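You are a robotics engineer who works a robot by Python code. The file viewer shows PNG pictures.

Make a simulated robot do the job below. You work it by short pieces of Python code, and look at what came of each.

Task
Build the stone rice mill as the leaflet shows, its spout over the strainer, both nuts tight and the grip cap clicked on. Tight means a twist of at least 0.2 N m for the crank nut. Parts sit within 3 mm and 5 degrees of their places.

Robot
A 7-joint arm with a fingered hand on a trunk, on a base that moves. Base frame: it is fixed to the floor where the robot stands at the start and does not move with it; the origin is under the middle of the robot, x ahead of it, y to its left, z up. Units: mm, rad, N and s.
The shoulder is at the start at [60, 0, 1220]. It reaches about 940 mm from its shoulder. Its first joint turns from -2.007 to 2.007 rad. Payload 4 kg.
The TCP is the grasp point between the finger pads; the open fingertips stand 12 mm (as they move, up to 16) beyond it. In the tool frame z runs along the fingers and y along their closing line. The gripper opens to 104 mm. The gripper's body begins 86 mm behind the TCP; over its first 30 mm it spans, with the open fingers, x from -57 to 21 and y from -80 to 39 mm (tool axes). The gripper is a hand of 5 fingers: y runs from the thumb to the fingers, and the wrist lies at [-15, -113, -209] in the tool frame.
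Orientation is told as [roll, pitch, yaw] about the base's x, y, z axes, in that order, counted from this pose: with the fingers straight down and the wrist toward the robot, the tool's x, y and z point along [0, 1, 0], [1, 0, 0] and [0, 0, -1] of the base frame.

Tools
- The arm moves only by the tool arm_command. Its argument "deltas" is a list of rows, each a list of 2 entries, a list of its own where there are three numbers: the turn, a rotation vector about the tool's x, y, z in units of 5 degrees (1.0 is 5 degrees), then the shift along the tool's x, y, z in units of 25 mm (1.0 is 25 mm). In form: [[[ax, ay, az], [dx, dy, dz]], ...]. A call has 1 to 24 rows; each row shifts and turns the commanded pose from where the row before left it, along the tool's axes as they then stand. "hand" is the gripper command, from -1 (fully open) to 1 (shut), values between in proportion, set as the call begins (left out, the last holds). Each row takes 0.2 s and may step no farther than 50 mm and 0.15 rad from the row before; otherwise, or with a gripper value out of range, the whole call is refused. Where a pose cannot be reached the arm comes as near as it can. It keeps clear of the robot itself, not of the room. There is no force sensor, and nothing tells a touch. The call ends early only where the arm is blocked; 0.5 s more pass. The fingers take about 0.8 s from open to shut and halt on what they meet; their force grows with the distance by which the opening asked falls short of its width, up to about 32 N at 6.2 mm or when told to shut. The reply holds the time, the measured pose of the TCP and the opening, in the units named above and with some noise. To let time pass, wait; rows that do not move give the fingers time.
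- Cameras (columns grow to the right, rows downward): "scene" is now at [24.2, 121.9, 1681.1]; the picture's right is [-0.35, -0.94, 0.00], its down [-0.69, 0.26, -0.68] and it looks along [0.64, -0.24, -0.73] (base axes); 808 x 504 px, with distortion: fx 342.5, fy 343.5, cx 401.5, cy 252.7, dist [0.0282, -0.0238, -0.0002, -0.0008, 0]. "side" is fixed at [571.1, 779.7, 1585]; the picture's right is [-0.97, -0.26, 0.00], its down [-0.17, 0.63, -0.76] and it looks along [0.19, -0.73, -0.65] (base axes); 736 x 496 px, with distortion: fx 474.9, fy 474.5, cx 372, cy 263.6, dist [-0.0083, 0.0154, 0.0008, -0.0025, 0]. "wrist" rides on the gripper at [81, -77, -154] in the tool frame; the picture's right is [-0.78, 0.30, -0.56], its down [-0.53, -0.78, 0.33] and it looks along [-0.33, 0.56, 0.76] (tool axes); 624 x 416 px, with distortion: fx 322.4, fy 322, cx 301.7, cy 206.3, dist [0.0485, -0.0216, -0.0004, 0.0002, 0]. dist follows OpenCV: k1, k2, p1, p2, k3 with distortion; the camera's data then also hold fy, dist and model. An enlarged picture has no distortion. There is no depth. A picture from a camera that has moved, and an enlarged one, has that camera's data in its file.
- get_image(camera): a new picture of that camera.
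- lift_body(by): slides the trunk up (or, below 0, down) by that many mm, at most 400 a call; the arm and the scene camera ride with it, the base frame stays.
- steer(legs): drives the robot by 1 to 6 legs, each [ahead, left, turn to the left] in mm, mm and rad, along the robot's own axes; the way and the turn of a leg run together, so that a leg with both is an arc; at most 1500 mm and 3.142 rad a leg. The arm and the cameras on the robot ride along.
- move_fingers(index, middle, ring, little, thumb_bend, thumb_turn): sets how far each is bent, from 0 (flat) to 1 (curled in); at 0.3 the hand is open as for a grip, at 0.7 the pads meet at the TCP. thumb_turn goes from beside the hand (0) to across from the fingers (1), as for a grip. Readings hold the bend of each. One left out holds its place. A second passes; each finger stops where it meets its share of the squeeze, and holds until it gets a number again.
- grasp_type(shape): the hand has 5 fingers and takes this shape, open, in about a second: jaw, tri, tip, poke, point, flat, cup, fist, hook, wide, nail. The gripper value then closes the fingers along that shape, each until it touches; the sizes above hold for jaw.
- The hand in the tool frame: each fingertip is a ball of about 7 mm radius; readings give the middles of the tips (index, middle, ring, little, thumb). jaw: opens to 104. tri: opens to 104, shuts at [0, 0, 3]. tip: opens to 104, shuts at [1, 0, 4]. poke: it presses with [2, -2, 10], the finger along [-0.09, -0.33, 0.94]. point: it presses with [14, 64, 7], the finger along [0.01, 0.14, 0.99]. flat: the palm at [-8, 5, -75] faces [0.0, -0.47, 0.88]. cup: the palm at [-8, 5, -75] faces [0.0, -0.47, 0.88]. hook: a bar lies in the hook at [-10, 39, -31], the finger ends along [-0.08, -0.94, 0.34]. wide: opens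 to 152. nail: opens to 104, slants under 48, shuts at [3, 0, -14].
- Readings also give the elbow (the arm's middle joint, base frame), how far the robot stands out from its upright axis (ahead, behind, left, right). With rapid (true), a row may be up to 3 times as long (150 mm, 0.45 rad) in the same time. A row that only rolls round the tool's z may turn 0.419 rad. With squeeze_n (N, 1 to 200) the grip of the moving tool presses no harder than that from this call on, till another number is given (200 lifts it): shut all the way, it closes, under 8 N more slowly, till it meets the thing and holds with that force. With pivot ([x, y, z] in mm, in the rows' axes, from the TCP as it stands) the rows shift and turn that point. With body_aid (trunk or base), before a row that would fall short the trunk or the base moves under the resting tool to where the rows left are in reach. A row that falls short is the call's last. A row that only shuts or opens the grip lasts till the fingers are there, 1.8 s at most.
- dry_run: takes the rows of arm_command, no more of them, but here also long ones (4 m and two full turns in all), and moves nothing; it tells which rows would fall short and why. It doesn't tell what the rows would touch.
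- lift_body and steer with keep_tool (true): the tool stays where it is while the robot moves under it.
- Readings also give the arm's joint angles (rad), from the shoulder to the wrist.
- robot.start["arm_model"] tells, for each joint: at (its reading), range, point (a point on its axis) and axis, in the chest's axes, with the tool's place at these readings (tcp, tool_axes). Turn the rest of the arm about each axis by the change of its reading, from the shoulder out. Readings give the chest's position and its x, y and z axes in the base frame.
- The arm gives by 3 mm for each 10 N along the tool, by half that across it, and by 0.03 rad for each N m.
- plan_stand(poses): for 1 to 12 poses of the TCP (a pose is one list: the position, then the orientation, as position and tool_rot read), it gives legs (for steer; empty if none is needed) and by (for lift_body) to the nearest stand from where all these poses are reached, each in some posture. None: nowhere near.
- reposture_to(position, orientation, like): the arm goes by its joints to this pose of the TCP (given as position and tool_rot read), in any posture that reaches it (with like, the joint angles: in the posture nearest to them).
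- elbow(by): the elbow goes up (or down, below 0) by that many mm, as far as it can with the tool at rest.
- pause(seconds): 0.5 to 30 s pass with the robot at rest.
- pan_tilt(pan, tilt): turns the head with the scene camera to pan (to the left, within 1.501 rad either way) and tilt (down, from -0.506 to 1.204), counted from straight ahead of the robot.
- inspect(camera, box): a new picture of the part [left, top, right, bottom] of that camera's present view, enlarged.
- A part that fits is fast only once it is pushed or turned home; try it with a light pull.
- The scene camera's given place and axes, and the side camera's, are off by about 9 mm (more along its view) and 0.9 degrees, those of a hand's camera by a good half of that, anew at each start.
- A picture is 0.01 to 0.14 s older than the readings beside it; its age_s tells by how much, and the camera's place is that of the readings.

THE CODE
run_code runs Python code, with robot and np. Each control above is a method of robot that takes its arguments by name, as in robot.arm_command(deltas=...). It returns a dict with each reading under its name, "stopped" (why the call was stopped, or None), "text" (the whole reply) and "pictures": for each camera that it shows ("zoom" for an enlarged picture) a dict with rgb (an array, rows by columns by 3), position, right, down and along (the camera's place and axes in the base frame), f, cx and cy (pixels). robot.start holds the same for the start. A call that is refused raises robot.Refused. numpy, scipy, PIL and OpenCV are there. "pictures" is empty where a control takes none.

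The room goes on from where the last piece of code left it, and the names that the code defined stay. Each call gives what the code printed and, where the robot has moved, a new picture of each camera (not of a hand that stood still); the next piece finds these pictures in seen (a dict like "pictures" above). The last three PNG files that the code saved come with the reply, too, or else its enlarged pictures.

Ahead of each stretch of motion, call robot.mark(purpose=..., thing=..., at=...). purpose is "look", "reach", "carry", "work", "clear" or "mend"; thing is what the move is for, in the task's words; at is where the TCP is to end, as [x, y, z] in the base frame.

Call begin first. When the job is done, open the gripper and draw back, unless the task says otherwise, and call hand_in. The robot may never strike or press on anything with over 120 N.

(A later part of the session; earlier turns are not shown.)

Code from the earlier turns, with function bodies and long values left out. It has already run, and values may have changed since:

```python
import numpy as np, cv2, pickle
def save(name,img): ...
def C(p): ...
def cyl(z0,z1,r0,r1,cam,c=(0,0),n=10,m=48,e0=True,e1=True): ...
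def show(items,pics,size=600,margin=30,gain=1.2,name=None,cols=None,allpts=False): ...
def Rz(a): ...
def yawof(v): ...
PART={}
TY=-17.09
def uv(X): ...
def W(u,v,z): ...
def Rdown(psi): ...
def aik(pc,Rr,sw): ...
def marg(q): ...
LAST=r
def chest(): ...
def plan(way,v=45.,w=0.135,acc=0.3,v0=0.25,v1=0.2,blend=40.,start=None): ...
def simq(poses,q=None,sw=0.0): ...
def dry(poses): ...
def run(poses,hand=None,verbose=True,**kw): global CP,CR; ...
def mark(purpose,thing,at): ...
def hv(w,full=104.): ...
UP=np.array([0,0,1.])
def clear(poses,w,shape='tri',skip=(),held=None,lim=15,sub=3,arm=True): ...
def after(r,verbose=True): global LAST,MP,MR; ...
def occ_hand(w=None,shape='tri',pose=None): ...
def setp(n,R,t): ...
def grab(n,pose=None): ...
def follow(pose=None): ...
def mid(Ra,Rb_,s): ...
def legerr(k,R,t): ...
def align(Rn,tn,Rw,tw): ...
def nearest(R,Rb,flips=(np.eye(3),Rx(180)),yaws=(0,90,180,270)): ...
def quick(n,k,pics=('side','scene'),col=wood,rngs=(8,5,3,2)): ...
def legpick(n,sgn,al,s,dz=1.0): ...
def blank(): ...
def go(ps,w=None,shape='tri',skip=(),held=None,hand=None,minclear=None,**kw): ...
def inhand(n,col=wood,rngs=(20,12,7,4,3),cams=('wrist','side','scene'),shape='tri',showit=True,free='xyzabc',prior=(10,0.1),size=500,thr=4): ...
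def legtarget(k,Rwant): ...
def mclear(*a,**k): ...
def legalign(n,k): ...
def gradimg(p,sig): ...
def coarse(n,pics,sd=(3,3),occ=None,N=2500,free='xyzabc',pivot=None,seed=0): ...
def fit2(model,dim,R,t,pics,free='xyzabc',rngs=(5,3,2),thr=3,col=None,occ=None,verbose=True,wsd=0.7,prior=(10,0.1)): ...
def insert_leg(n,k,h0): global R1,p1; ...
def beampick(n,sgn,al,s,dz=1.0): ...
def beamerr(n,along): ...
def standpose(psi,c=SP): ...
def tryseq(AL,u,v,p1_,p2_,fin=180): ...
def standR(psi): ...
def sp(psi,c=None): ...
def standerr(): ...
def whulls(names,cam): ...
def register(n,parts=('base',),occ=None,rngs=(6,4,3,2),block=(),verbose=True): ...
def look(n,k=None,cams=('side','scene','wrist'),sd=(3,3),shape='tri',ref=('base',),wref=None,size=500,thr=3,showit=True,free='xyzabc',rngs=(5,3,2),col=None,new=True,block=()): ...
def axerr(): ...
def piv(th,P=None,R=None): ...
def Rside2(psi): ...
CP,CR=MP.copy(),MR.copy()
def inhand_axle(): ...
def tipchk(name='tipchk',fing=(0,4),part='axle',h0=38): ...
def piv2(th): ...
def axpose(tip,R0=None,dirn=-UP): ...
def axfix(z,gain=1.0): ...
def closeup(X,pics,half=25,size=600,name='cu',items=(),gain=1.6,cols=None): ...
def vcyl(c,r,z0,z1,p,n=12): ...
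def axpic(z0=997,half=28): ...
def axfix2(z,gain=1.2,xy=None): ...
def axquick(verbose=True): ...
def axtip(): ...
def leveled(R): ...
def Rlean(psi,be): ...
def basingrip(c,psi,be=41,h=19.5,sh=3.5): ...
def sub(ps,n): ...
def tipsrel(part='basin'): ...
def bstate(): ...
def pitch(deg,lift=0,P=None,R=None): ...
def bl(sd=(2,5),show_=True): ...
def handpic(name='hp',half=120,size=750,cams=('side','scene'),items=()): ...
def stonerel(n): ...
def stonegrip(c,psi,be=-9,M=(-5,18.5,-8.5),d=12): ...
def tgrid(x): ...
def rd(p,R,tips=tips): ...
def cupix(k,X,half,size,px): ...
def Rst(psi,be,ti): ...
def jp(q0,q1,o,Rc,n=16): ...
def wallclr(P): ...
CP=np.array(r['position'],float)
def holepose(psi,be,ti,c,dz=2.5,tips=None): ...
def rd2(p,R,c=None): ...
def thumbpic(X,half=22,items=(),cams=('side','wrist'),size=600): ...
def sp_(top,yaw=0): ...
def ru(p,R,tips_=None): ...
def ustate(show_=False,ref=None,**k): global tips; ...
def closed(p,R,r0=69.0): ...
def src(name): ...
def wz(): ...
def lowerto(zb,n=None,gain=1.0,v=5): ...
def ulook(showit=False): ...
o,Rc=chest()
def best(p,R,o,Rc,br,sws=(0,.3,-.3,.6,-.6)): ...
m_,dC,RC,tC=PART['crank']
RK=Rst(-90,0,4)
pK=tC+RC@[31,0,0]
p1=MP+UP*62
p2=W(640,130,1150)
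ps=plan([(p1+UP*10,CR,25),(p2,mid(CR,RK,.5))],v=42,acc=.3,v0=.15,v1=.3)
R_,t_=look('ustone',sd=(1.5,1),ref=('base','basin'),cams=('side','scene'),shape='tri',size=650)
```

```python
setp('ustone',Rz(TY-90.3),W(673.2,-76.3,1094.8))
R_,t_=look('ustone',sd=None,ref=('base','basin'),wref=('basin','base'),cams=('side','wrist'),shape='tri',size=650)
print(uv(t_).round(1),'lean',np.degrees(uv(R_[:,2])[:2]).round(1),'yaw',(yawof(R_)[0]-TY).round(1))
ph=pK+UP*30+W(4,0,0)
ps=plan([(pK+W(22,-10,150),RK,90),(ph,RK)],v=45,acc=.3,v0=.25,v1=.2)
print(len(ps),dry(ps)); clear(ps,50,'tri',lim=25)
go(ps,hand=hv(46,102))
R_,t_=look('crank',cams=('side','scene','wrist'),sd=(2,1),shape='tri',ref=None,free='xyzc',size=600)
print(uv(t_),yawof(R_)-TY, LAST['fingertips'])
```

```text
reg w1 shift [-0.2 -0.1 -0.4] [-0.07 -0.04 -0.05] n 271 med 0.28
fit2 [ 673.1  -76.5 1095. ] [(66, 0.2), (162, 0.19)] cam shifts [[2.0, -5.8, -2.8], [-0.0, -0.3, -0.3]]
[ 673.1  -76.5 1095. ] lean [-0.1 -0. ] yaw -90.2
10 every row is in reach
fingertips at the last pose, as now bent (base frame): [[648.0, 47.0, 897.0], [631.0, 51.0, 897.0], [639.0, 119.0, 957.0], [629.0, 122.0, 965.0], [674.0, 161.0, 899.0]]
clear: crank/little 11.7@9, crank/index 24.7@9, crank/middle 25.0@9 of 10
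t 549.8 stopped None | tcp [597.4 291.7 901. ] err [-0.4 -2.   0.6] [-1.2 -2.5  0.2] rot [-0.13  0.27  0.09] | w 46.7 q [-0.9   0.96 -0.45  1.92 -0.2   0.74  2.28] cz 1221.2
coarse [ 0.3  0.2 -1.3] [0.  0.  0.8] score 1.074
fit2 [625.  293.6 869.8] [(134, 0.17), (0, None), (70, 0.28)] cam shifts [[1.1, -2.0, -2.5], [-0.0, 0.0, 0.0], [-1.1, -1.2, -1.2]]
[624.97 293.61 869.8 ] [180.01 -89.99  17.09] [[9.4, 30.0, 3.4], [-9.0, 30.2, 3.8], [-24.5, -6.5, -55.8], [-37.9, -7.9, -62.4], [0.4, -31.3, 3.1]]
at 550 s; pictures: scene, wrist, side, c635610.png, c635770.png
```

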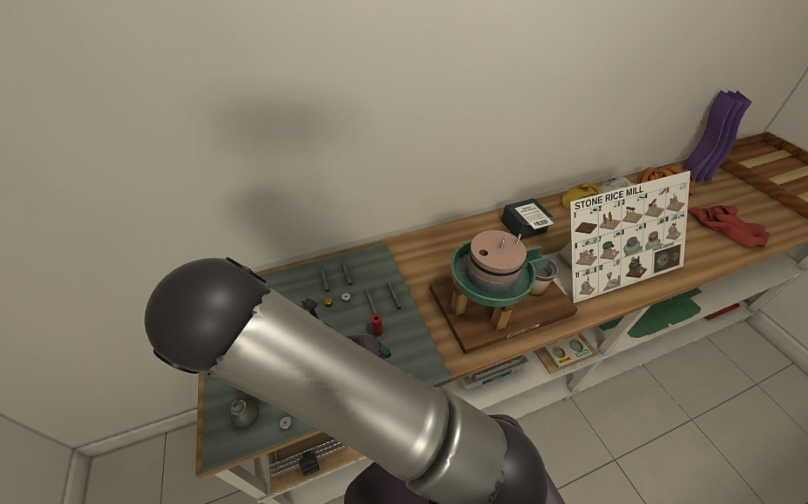

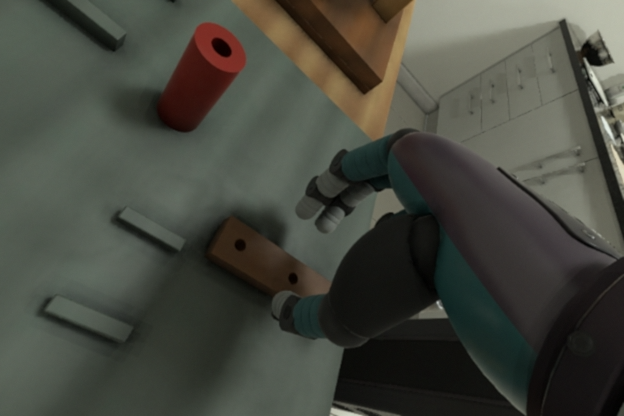

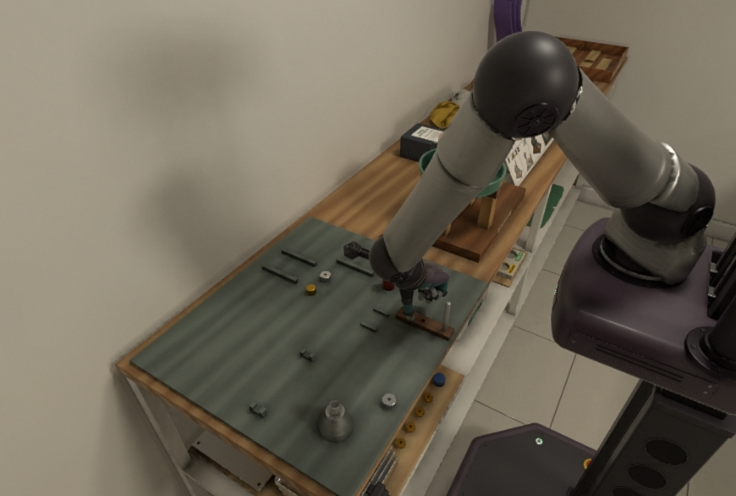

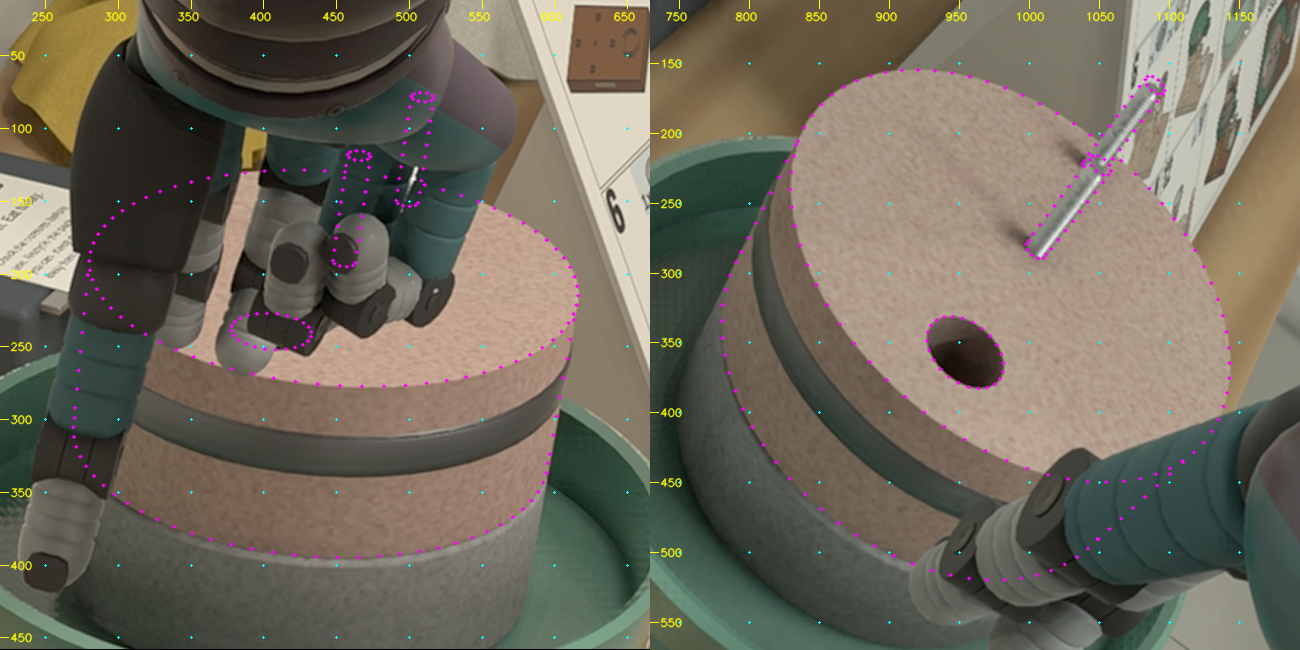

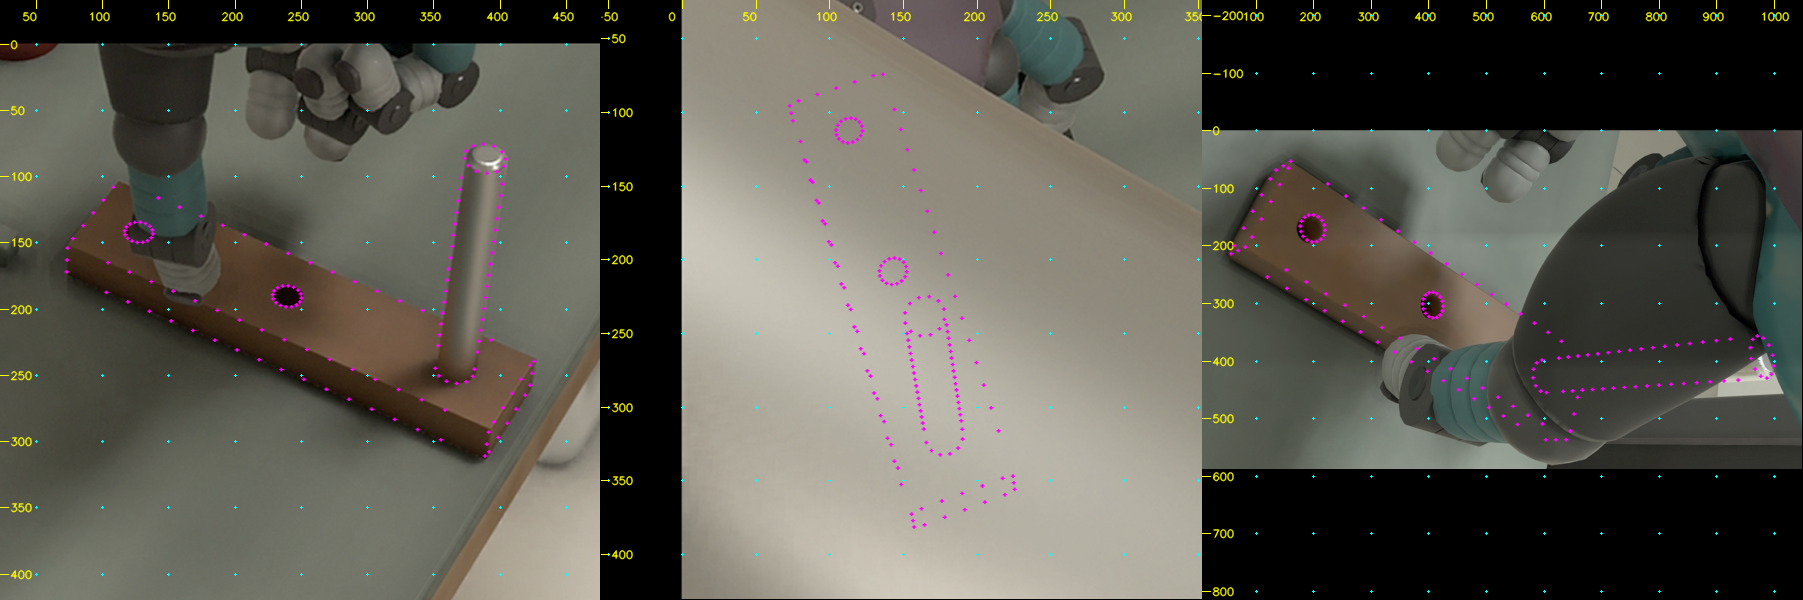

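```python
R_,t_=look('ustone',sd=None,ref=('base','basin'),cams=('side','scene'),shape='tri',size=650)
print(uv(t_).round(1),'lean',np.degrees(uv(R_[:,2])[:2]).round(1),'yaw',(yawof(R_)[0]-TY).round(1))
USTONE_FIX=(R_.copy(),t_.copy())
m_,dC,RC,tC=PART['crank']
real=MP+W(-1.1,-1.2,-1.2); pK=tC+RC@[31,0,0]; pK[2]=870.3
pg=pK+(CP-real)
ps=plan([(pg+UP*12,RK,8),(pg,RK)],v=12,acc=.3,v0=.4,v1=.25)
go(ps)
print(LAST['fingertips'])
r=run([(CP,CR)],hand=1.0,squeeze_n=17); print(LAST['fingertips'])
R_,t_=look('crank',cams=('side','wrist'),sd=(2,1),shape='tri',ref=None,size=600)
print(uv(t_),yawof(R_)-TY, (MR.T@(t_-MP)).round(1))
```

```text
fit2 [ 673.5  -76.4 1095.1] [(27, 0.44), (203, 0.25)] cam shifts [[0.7, -2.1, -1.0], [1.9, -1.7, -2.5]]
[ 673.5  -76.4 1095.1] lean [0.1 0.1] yaw -90.1
t 551.1 stopped None | tcp [593.8 293.9 871.7] err [-1.7 -2.9  0.8] [-1.6 -0.9  2.5] rot [-0.14  0.21 -0.03] | w 46.7 q [-0.9   1.04 -0.43  1.89 -0.18  0.71  2.3 ] cz 1221.2
[[9.4, 30.0, 3.4], [-9.0, 30.2, 3.8], [-24.5, -6.5, -55.8], [-37.9, -7.9, -62.4], [0.4, -31.3, 3.1]]
t 552.8 stopped None | tcp [593.8 294.1 871.6] err [-1.7 -2.6  0.7] [-1.7 -0.6  2.4] rot [-0.13  0.21  0.01] | w 24.2 q [-0.9   1.04 -0.43  1.89 -0.18  0.71  2.3 ] cz 1221.2
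[[7.9, 16.9, 4.0], [-8.8, 16.5, 4.2], [-24.9, -7.2, -58.4], [-36.1, -8.1, -64.8], [0.2, -20.5, 2.8]]
coarse [-0.6  2.7 -0.1] [ 0.4 -0.  -0.1] score 1.127
fit2 [624.7 297.1 870. ] [(127, 0.19), (59, 0.26)] cam shifts [[0.9, -1.9, -2.1], [0.1, 0.4, -0.3]]
[624.67 297.11 870.05] [ 180.36  -89.64 -107.1 ] [30.9 -3.  -0.8]
at 553 s; pictures: scene, wrist, side, c636041.png, c636181.png
```

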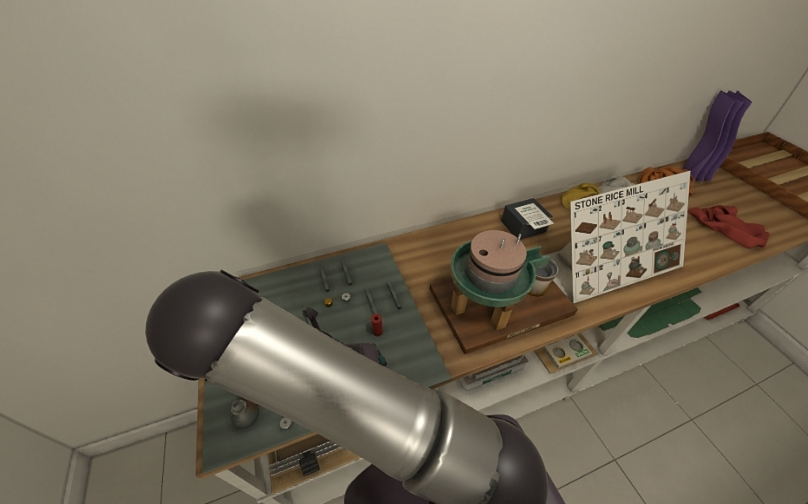

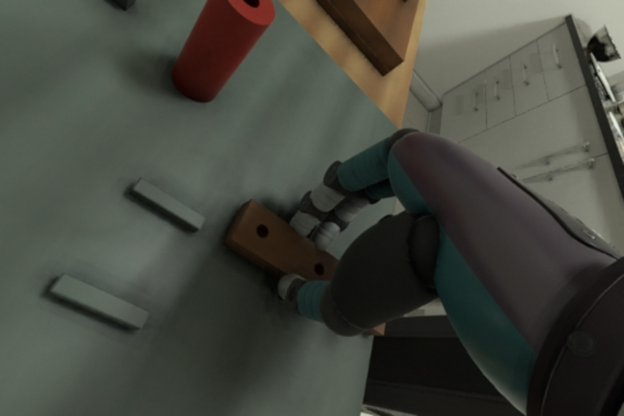

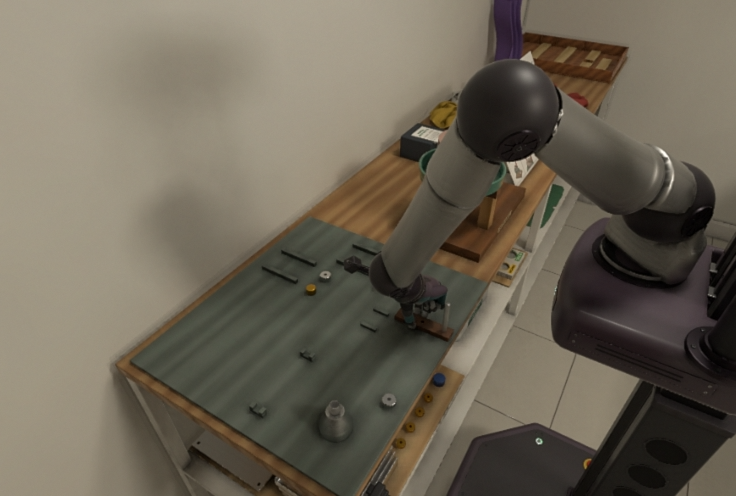

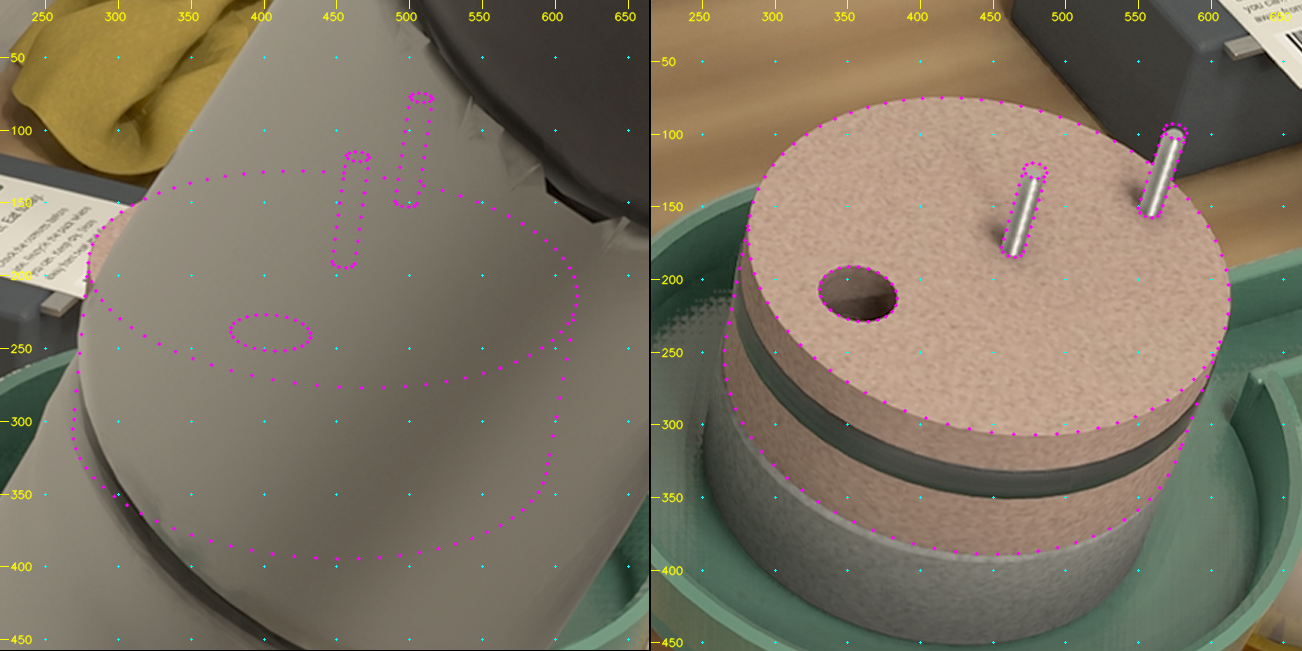

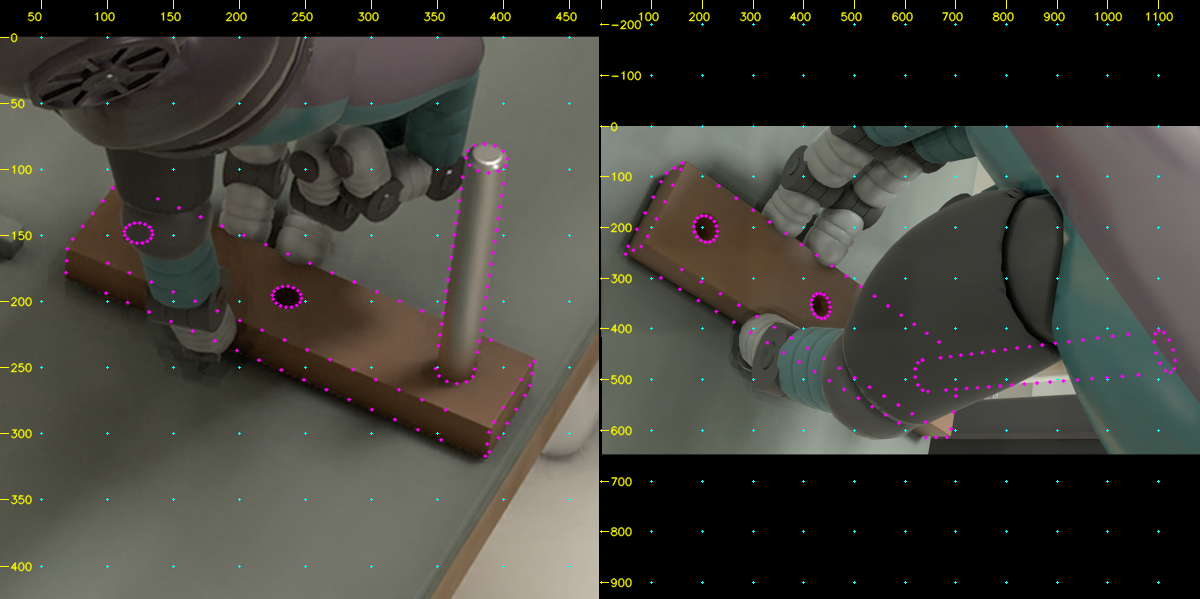

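```python
grab('crank'); mark('carry','crank',W(673,-115,1145))
p0=CP.copy(); run([(p0+UP*z,CR) for z in (3,9,17,25,30)]); follow()
R_,t_=look('crank',cams=('side','wrist'),sd=(2,3),shape='tri',ref=None,size=600)
print(uv(t_),yawof(R_)[0]-TY,'lean',np.degrees(uv(R_[:,2])[:2]).round(1), (MR.T@(t_-MP)).round(1),LAST['fingertips'])
```

```text
t 554.3 stopped None | tcp [595.9 295.6 902.1] err [ 0.4 -1.2  1.2] [-1.6 -1.1  0.6] rot [-0.02  0.15 -0.04] | w 22.0 q [-0.9   0.95 -0.44  1.91 -0.21  0.76  2.29] cz 1221.4
coarse [-1.  -2.3 -1.4] [ 0.8 -1.9 -0.9] score 1.016
fit2 [625.8 296.8 900.1] [(128, 0.15), (56, 0.29)] cam shifts [[1.0, -1.9, -2.1], [-0.7, -0.6, -1.1]]
[625.82 296.75 900.07] 179.53441888402017 lean [-2.1 -0.7] [30.  -1.2 -0.1] [[7.9, 16.9, 4.0], [-8.8, 16.5, 4.2], [-25.1, -5.6, -65.3], [-37.4, -5.1, -70.6], [0.2, -20.5, 2.8]]
at 554 s; pictures: scene, wrist, side, c636432.png
```

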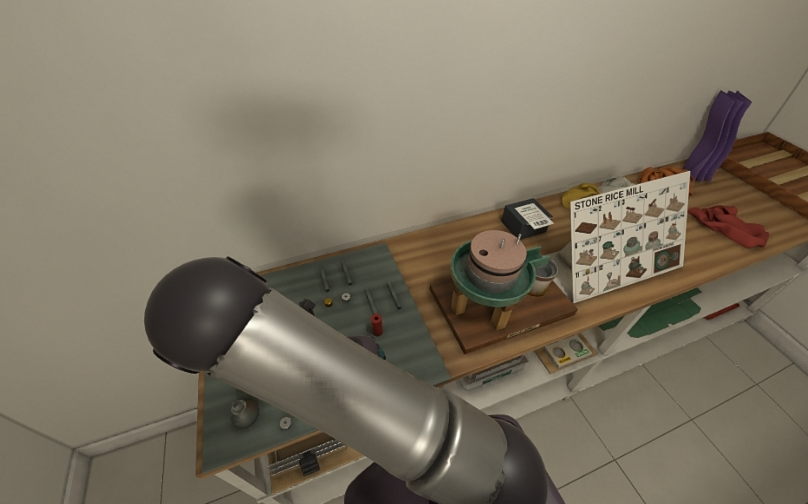

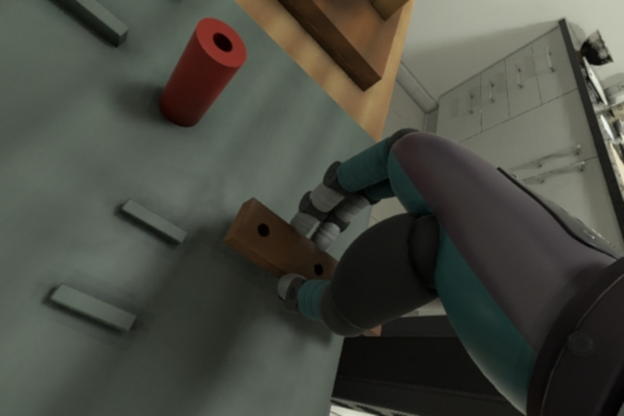

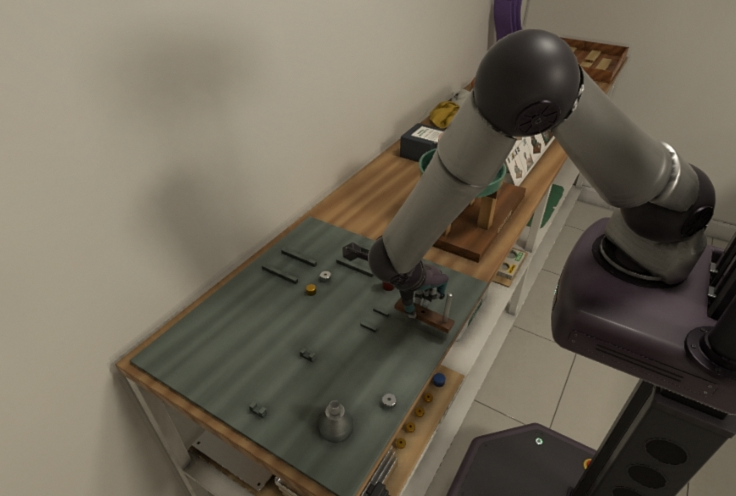

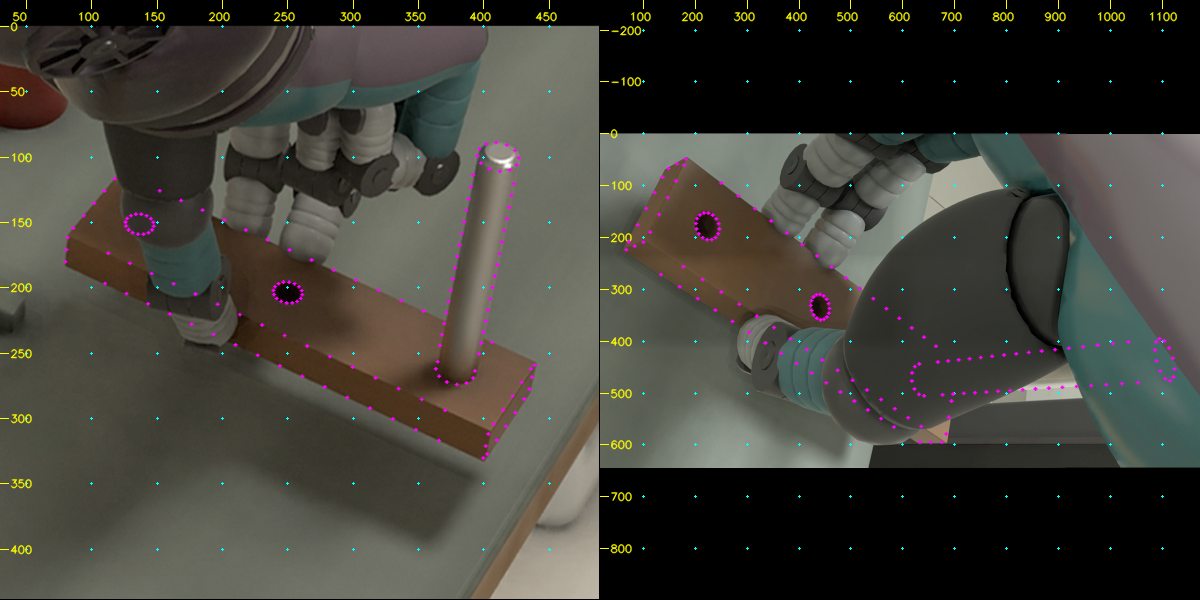

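```python
grab('crank'); Rn,tn=PART['crank'][2:]
setp('ustone',Rz(TY-90.15),W(673.3,-76.4,1095.0)); m_,dU,Ru,tu=PART['ustone']
S1=tu+Ru@[dU['x1'],0,0]; S2=tu+Ru@[dU['x2'],0,0]
pH,RH=align(Rn,tn,Ru,S1+UP*(30+11.4+9))
print(uv(pH))
way=[(W(610,230,1130),mid(CR,RH,.1),130),(pH+W(-15,110,35),mid(CR,RH,.6),80),(pH,RH)]
ps=plan(way,v=40,w=.11,acc=.2,v0=.2,v1=.15); print(len(ps),dry(ps)); clear(ps,26,'tri',held=('crank',(MP,MR)),lim=30)
print(simq(ps).round(2)[::2])
```

```text
[ 673.41 -115.   1147.32]
22 every row is in reach
fingertips at the last pose, as now bent (base frame): [[628.0, -305.0, 1143.0], [623.0, -321.0, 1145.0], [599.0, -323.0, 1215.0], [595.0, -334.0, 1223.0], [589.0, -302.0, 1145.0]]
clear: ustone/HELD 12.2@21, ustone/middle 19.0@21, ustone/thumb 20.4@21, ustone/index 21.9@19 of 22
[[-0.52  0.86  0.    1.93 -0.68  0.89  2.65]
 [-0.5   0.73  0.    1.98 -0.68  0.94  2.57]
 [-0.45  0.52  0.    2.03 -0.68  1.04  2.4 ]
 [-0.35  0.31  0.    2.07 -0.72  1.09  2.17]
 [-0.17  0.15  0.    2.1  -0.81  0.99  1.84]
 [ 0.06  0.07 -0.    2.11 -0.85  0.77  1.47]
 [ 0.3   0.07 -0.    2.07 -0.72  0.53  0.98]
 [ 0.51  0.13 -0.    2.01 -0.29  0.36  0.25]
 [ 0.66  0.22 -0.    1.92  0.35  0.36 -0.64]
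 [ 0.77  0.32 -0.    1.82  0.68  0.49 -1.18]
 [ 0.82  0.39 -0.    1.75  0.76  0.58 -1.38]]
at 554 s; pictures: scene, wrist, side
```

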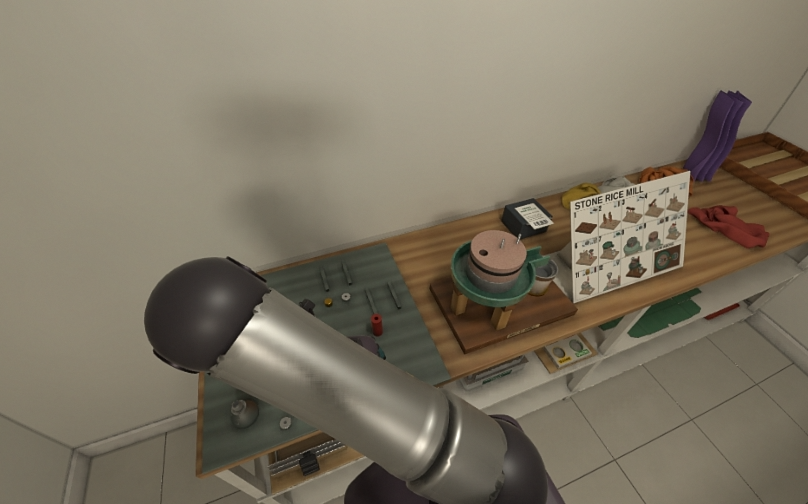

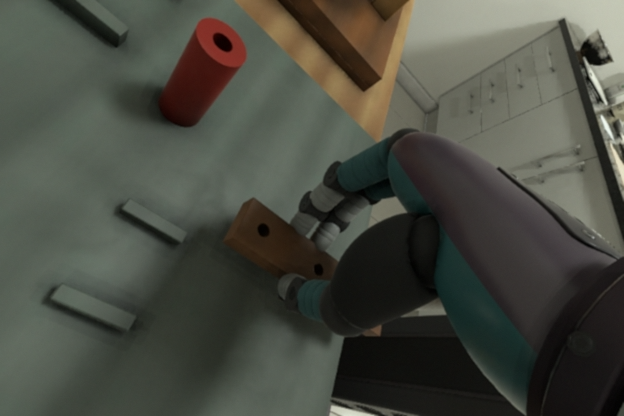

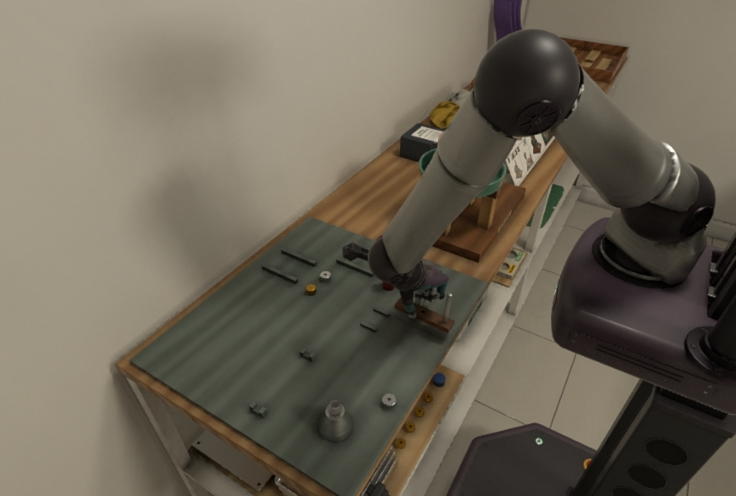

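```python
way=[(W(650,240,1110),mid(CR,RH,.08),130),(pH+W(10,115,35),mid(CR,RH,.55),80),(pH,RH)]
ps=plan(way,v=40,w=.11,acc=.2,v0=.2,v1=.15); print(len(ps)); clear(ps,26,'tri',held=('crank',(MP,MR)),lim=30)
mark('carry','crank',pH); go(ps); follow()
def clook(showit=True,cams=('side','scene','wrist'),sd=(2,2)):
    R_,t_=look('crank',cams=cams,sd=sd,shape='tri',ref=('base','basin'),wref=('basin','ustone'),size=600,showit=showit)
    h1=t_-R_[:,2]*11.4; h2=h1+R_[:,0]*dC['x2']
    print('h1',uv(h1-S1).round(1),'h2',uv(h2-S2).round(1),'yaw',(yawof(R_)[0]-TY).round(1),'lean',np.degrees(uv(R_[:,2])[:2]).round(1),'in tool',(MR.T@(t_-MP)).round(1)); return R_,t_
R_,t_=clook(); print(LAST['fingertips'])
```

```text
22
clear: ustone/HELD 12.2@21, ustone/middle 19.0@21, ustone/thumb 20.4@21, ustone/index 23.6@19 of 22
t 560.1 stopped None | tcp [ 672.8 -115.2 1148.6] err [-0.6 -0.2  1.2] [-0.7 -0.3 -0.2] rot [ 0.08  0.12 -0.02] | w 21.0 q [ 0.92  0.4   0.12  1.74  0.69  0.58 -1.36] cz 1219.6
reg w1 shift [-0.3 -0.2  0.8] [ 0.02  0.01 -0.02] n 314 med 0.35
coarse [-1.   1.3  0.6] [0.6 0.5 0.6] score 1.664
fit2 [ 670.5  -84.1 1146.3] [(69, 0.23), (87, 0.23), (51, 0.21)] cam shifts [[0.2, -0.0, 0.1], [0.8, -0.8, -1.2], [-0.3, 0.2, 0.5]]
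h1 [-2.9  0.8 39.9] h2 [-2.4  0.7 39.3] yaw -89.4 lean [ 0.4 -0.7] in tool [31.3 -2.2 -1. ]
[[8.6, 15.6, 4.2], [-7.9, 16.6, 3.9], [-24.8, -3.8, -66.0], [-37.4, -5.1, -70.6], [0.2, -20.5, 2.8]]
at 560 s; pictures: scene, wrist, side, c637152.png
```

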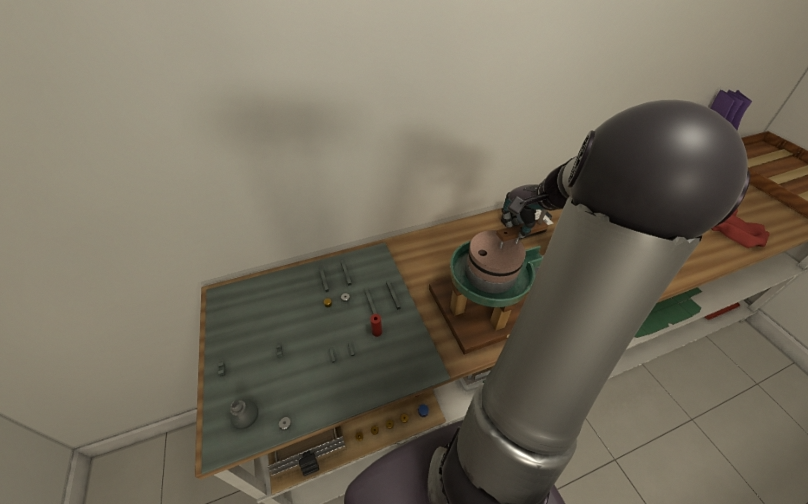

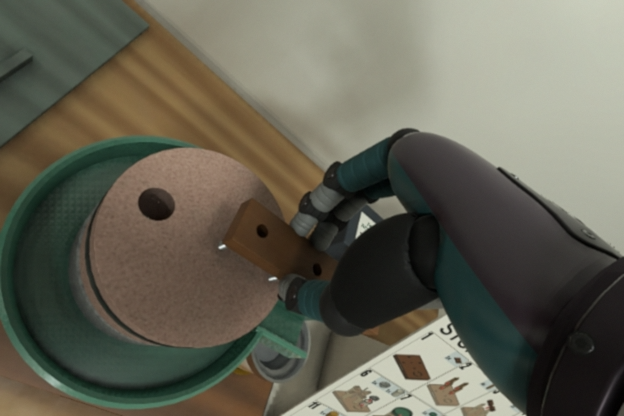

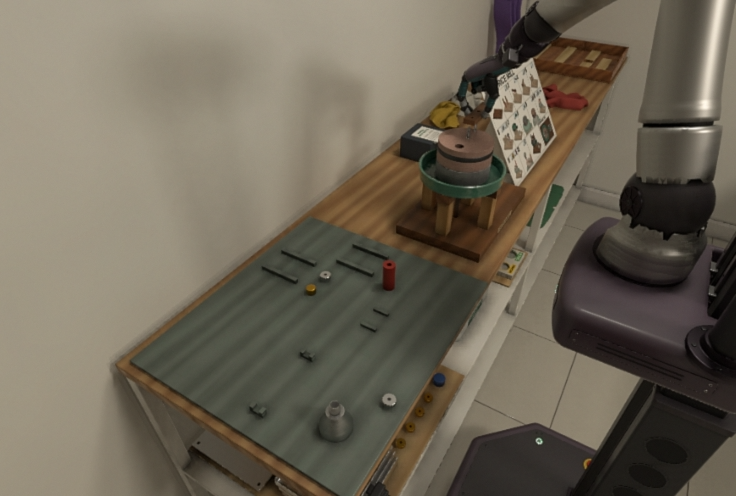

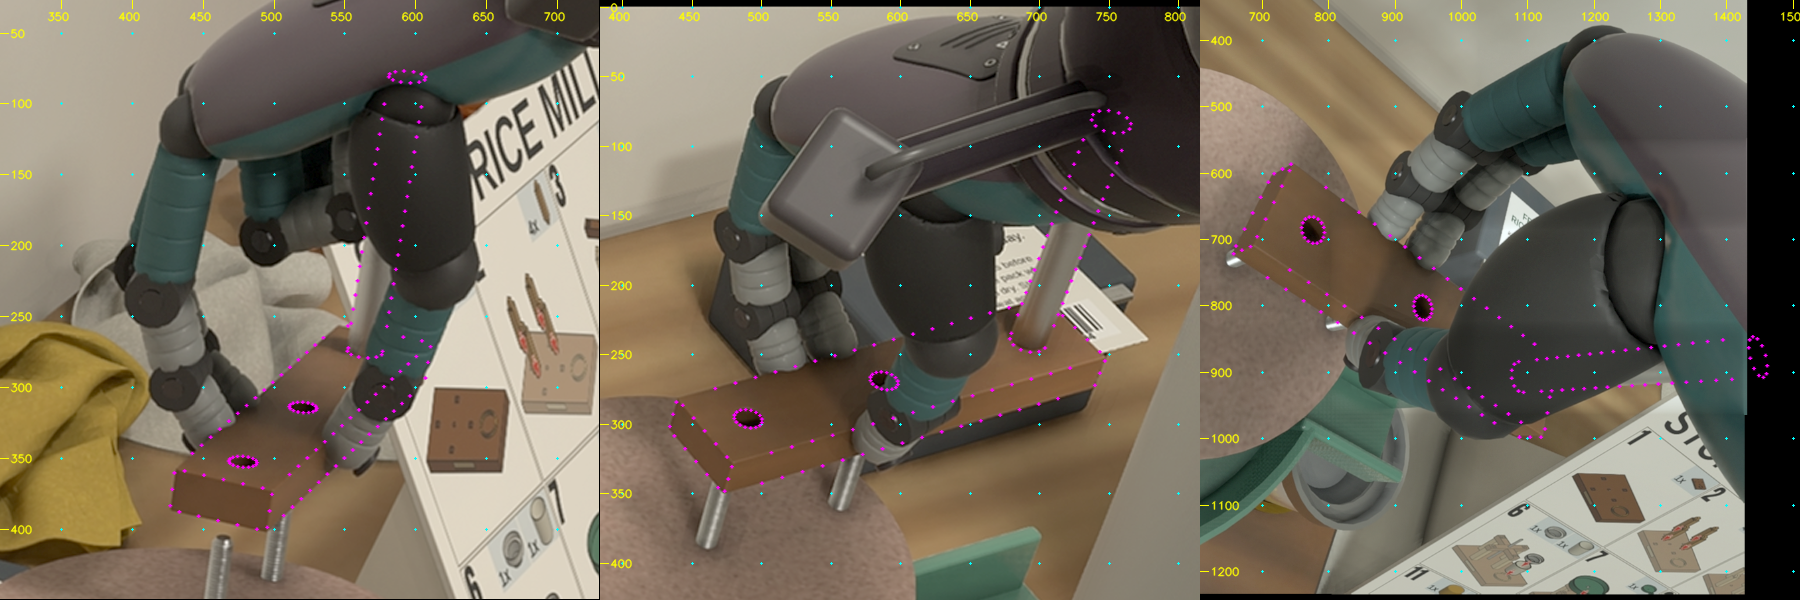

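```python
def m_studs(d,cam): return [cyl(0,d['hs'],3,3,cam,(x,0),n=14,m=10,e1=False) for x in(0,d['x'])]
def studfit(names=('s1','h1'),show_=True):
    oc=occ_hand(shape='tri')+whulls(['crank'],C(names[0])['position'])
    d,R,t=fit2(m_studs,dict(hs=26,x=43.7),Ru,S1,list(names),'xyc',rngs=(3,2,2),occ=oc,wsd=.3)
    print('studs',uv(t-S1).round(2),(yawof(R)[0]-TY).round(2))
    if show_: show([(m_studs,d,R,t)],list(names),600,name='studs',margin=40,gain=1.4)
    return R,t
Rs,ts=studfit()
save('cu',closeup((S1+S2)/2+UP*30,['s1','h1','w1'],40,620,None,['ustone','crank']))
```

```text
Traceback (most recent call last):
  File "code277", line 8, in <module>
    Rs,ts=studfit()
          ~~~~~~~^^
  File "code277", line 3, in studfit
    oc=occ_hand(shape='tri')+whulls(['crank'],C(names[0])['position'])
       ~~~~~~~~~~~~~~~~~~~~~^~~~~~~~~~~~~~~~~~~~~~~~~~~~~~~~~~~~~~~~~~
ValueError: setting an array element with a sequence. The requested array has an inhomogeneous shape after 1 dimensions. The detected shape was (2,) + inhomogeneous part.
at 560 s; pictures: none, as the robot has not moved
```

```python
def studfit(names=('s1','h1'),show_=True,hs=24):
    d,R,t=fit2(m_studs,dict(hs=hs,x=43.7),Ru,S1,list(names),'xyc',rngs=(3,2,2),occ=None,wsd=.3)
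    print('studs',uv(t-S1).round(2),(yawof(R)[0]-TY).round(2))
    if show_: show([(m_studs,d,R,t)],list(names),600,name='studs',margin=40,gain=1.4)
    return R,t
Rs,ts=studfit()
save('cu',closeup((S1+S2)/2+UP*30,['s1','h1','w1'],40,620,None,['ustone','crank']))
```

```text
fit2 [ 673.8  -85.3 1095. ] [(66, 0.2), (62, 0.11)] cam shifts [[0.2, 0.5, -0.0], [1.6, -1.9, -2.4]]
studs [ 0.56 -0.6   0.  ] -90.36
at 560 s; pictures: studs.png, cu.png
```

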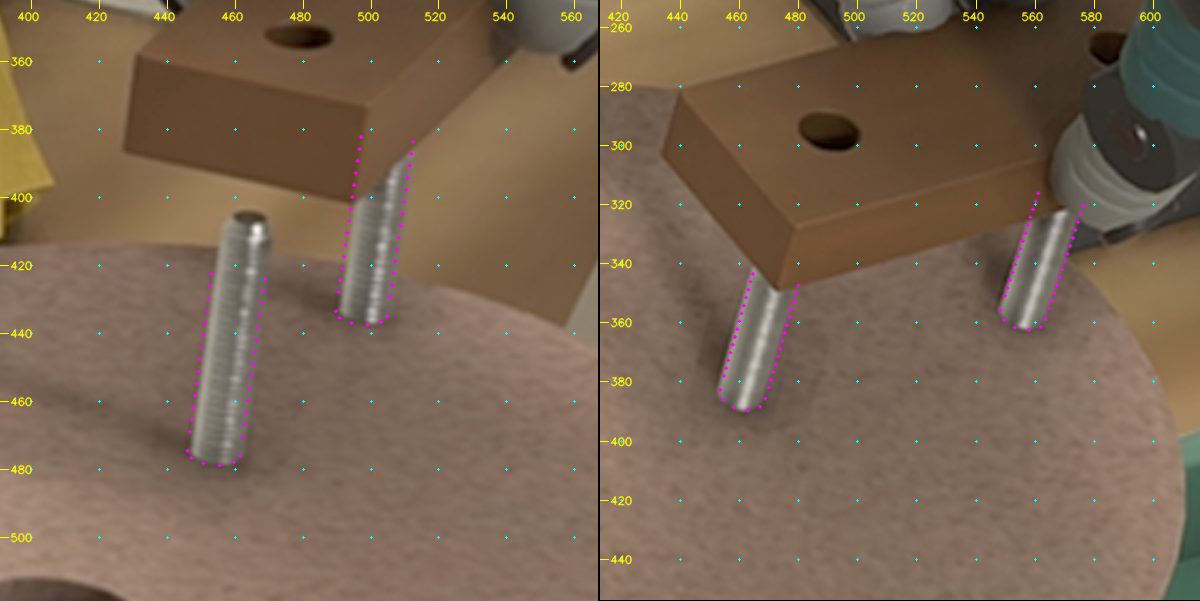

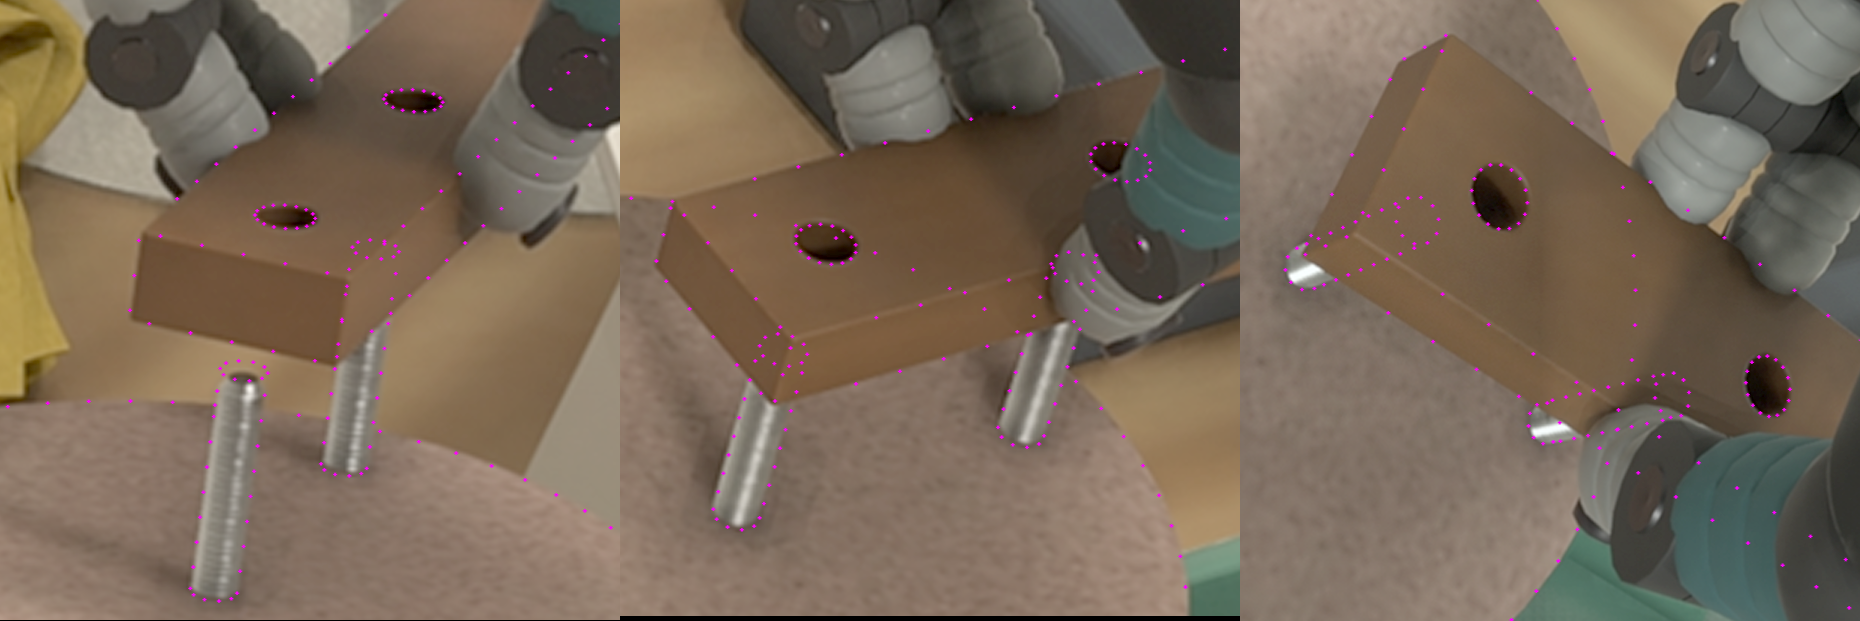

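```python
S1=S1+W(.4,-.4,0); Ru=Rz(TY-90.3); S2=S1+Ru@[43.7,0,0]
m_,dU,_,tu=PART['ustone']; dU['hs']=29.; setp('ustone',Ru,S1-Ru@[dU['x1'],0,0])
grab('crank'); Rn,tn=PART['crank'][2:]
p,R=align(Rn,tn,Ru,S1+UP*(11.4+32))
go(plan([(p+UP*2,R,2),(p,R)],v=4,acc=.4,v0=.5,v1=.4)); follow()
R_,t_=clook(sd=None); studfit(show_=False,hs=18)
```

```text
t 561.0 stopped None | tcp [ 675.8 -116.  1141.4] err [-0.4  0.1  1.5] [-1.   0.6  0.6] rot [0.1  0.19 0.16] | w 20.9 q [ 0.92  0.41  0.12  1.75  0.7   0.54 -1.37] cz 1219.6
reg w1 shift [ 0.5 -0.7  0.5] [ 0.01 -0.19  0.02] n 294 med 0.61
fit2 [ 673.9  -84.3 1139. ] [(72, 0.33), (88, 0.18), (52, 0.21)] cam shifts [[0.5, -0.9, -0.4], [-0.0, -0.2, -0.1], [-0.3, 0.2, 0.3]]
h1 [ 0.3  0.8 32.6] h2 [ 0.5  0.8 32.4] yaw -90.0 lean [-0.1 -0.2] in tool [31.7 -2.1 -1.3]
fit2 [ 673.8  -85.3 1095. ] [(63, 0.14), (65, 0.12)] cam shifts [[0.2, 0.4, -0.1], [1.5, -1.8, -2.4]]
studs [ 0.15 -0.21  0.  ] -90.35
at 561 s; pictures: scene, wrist, side, c638051.png
```

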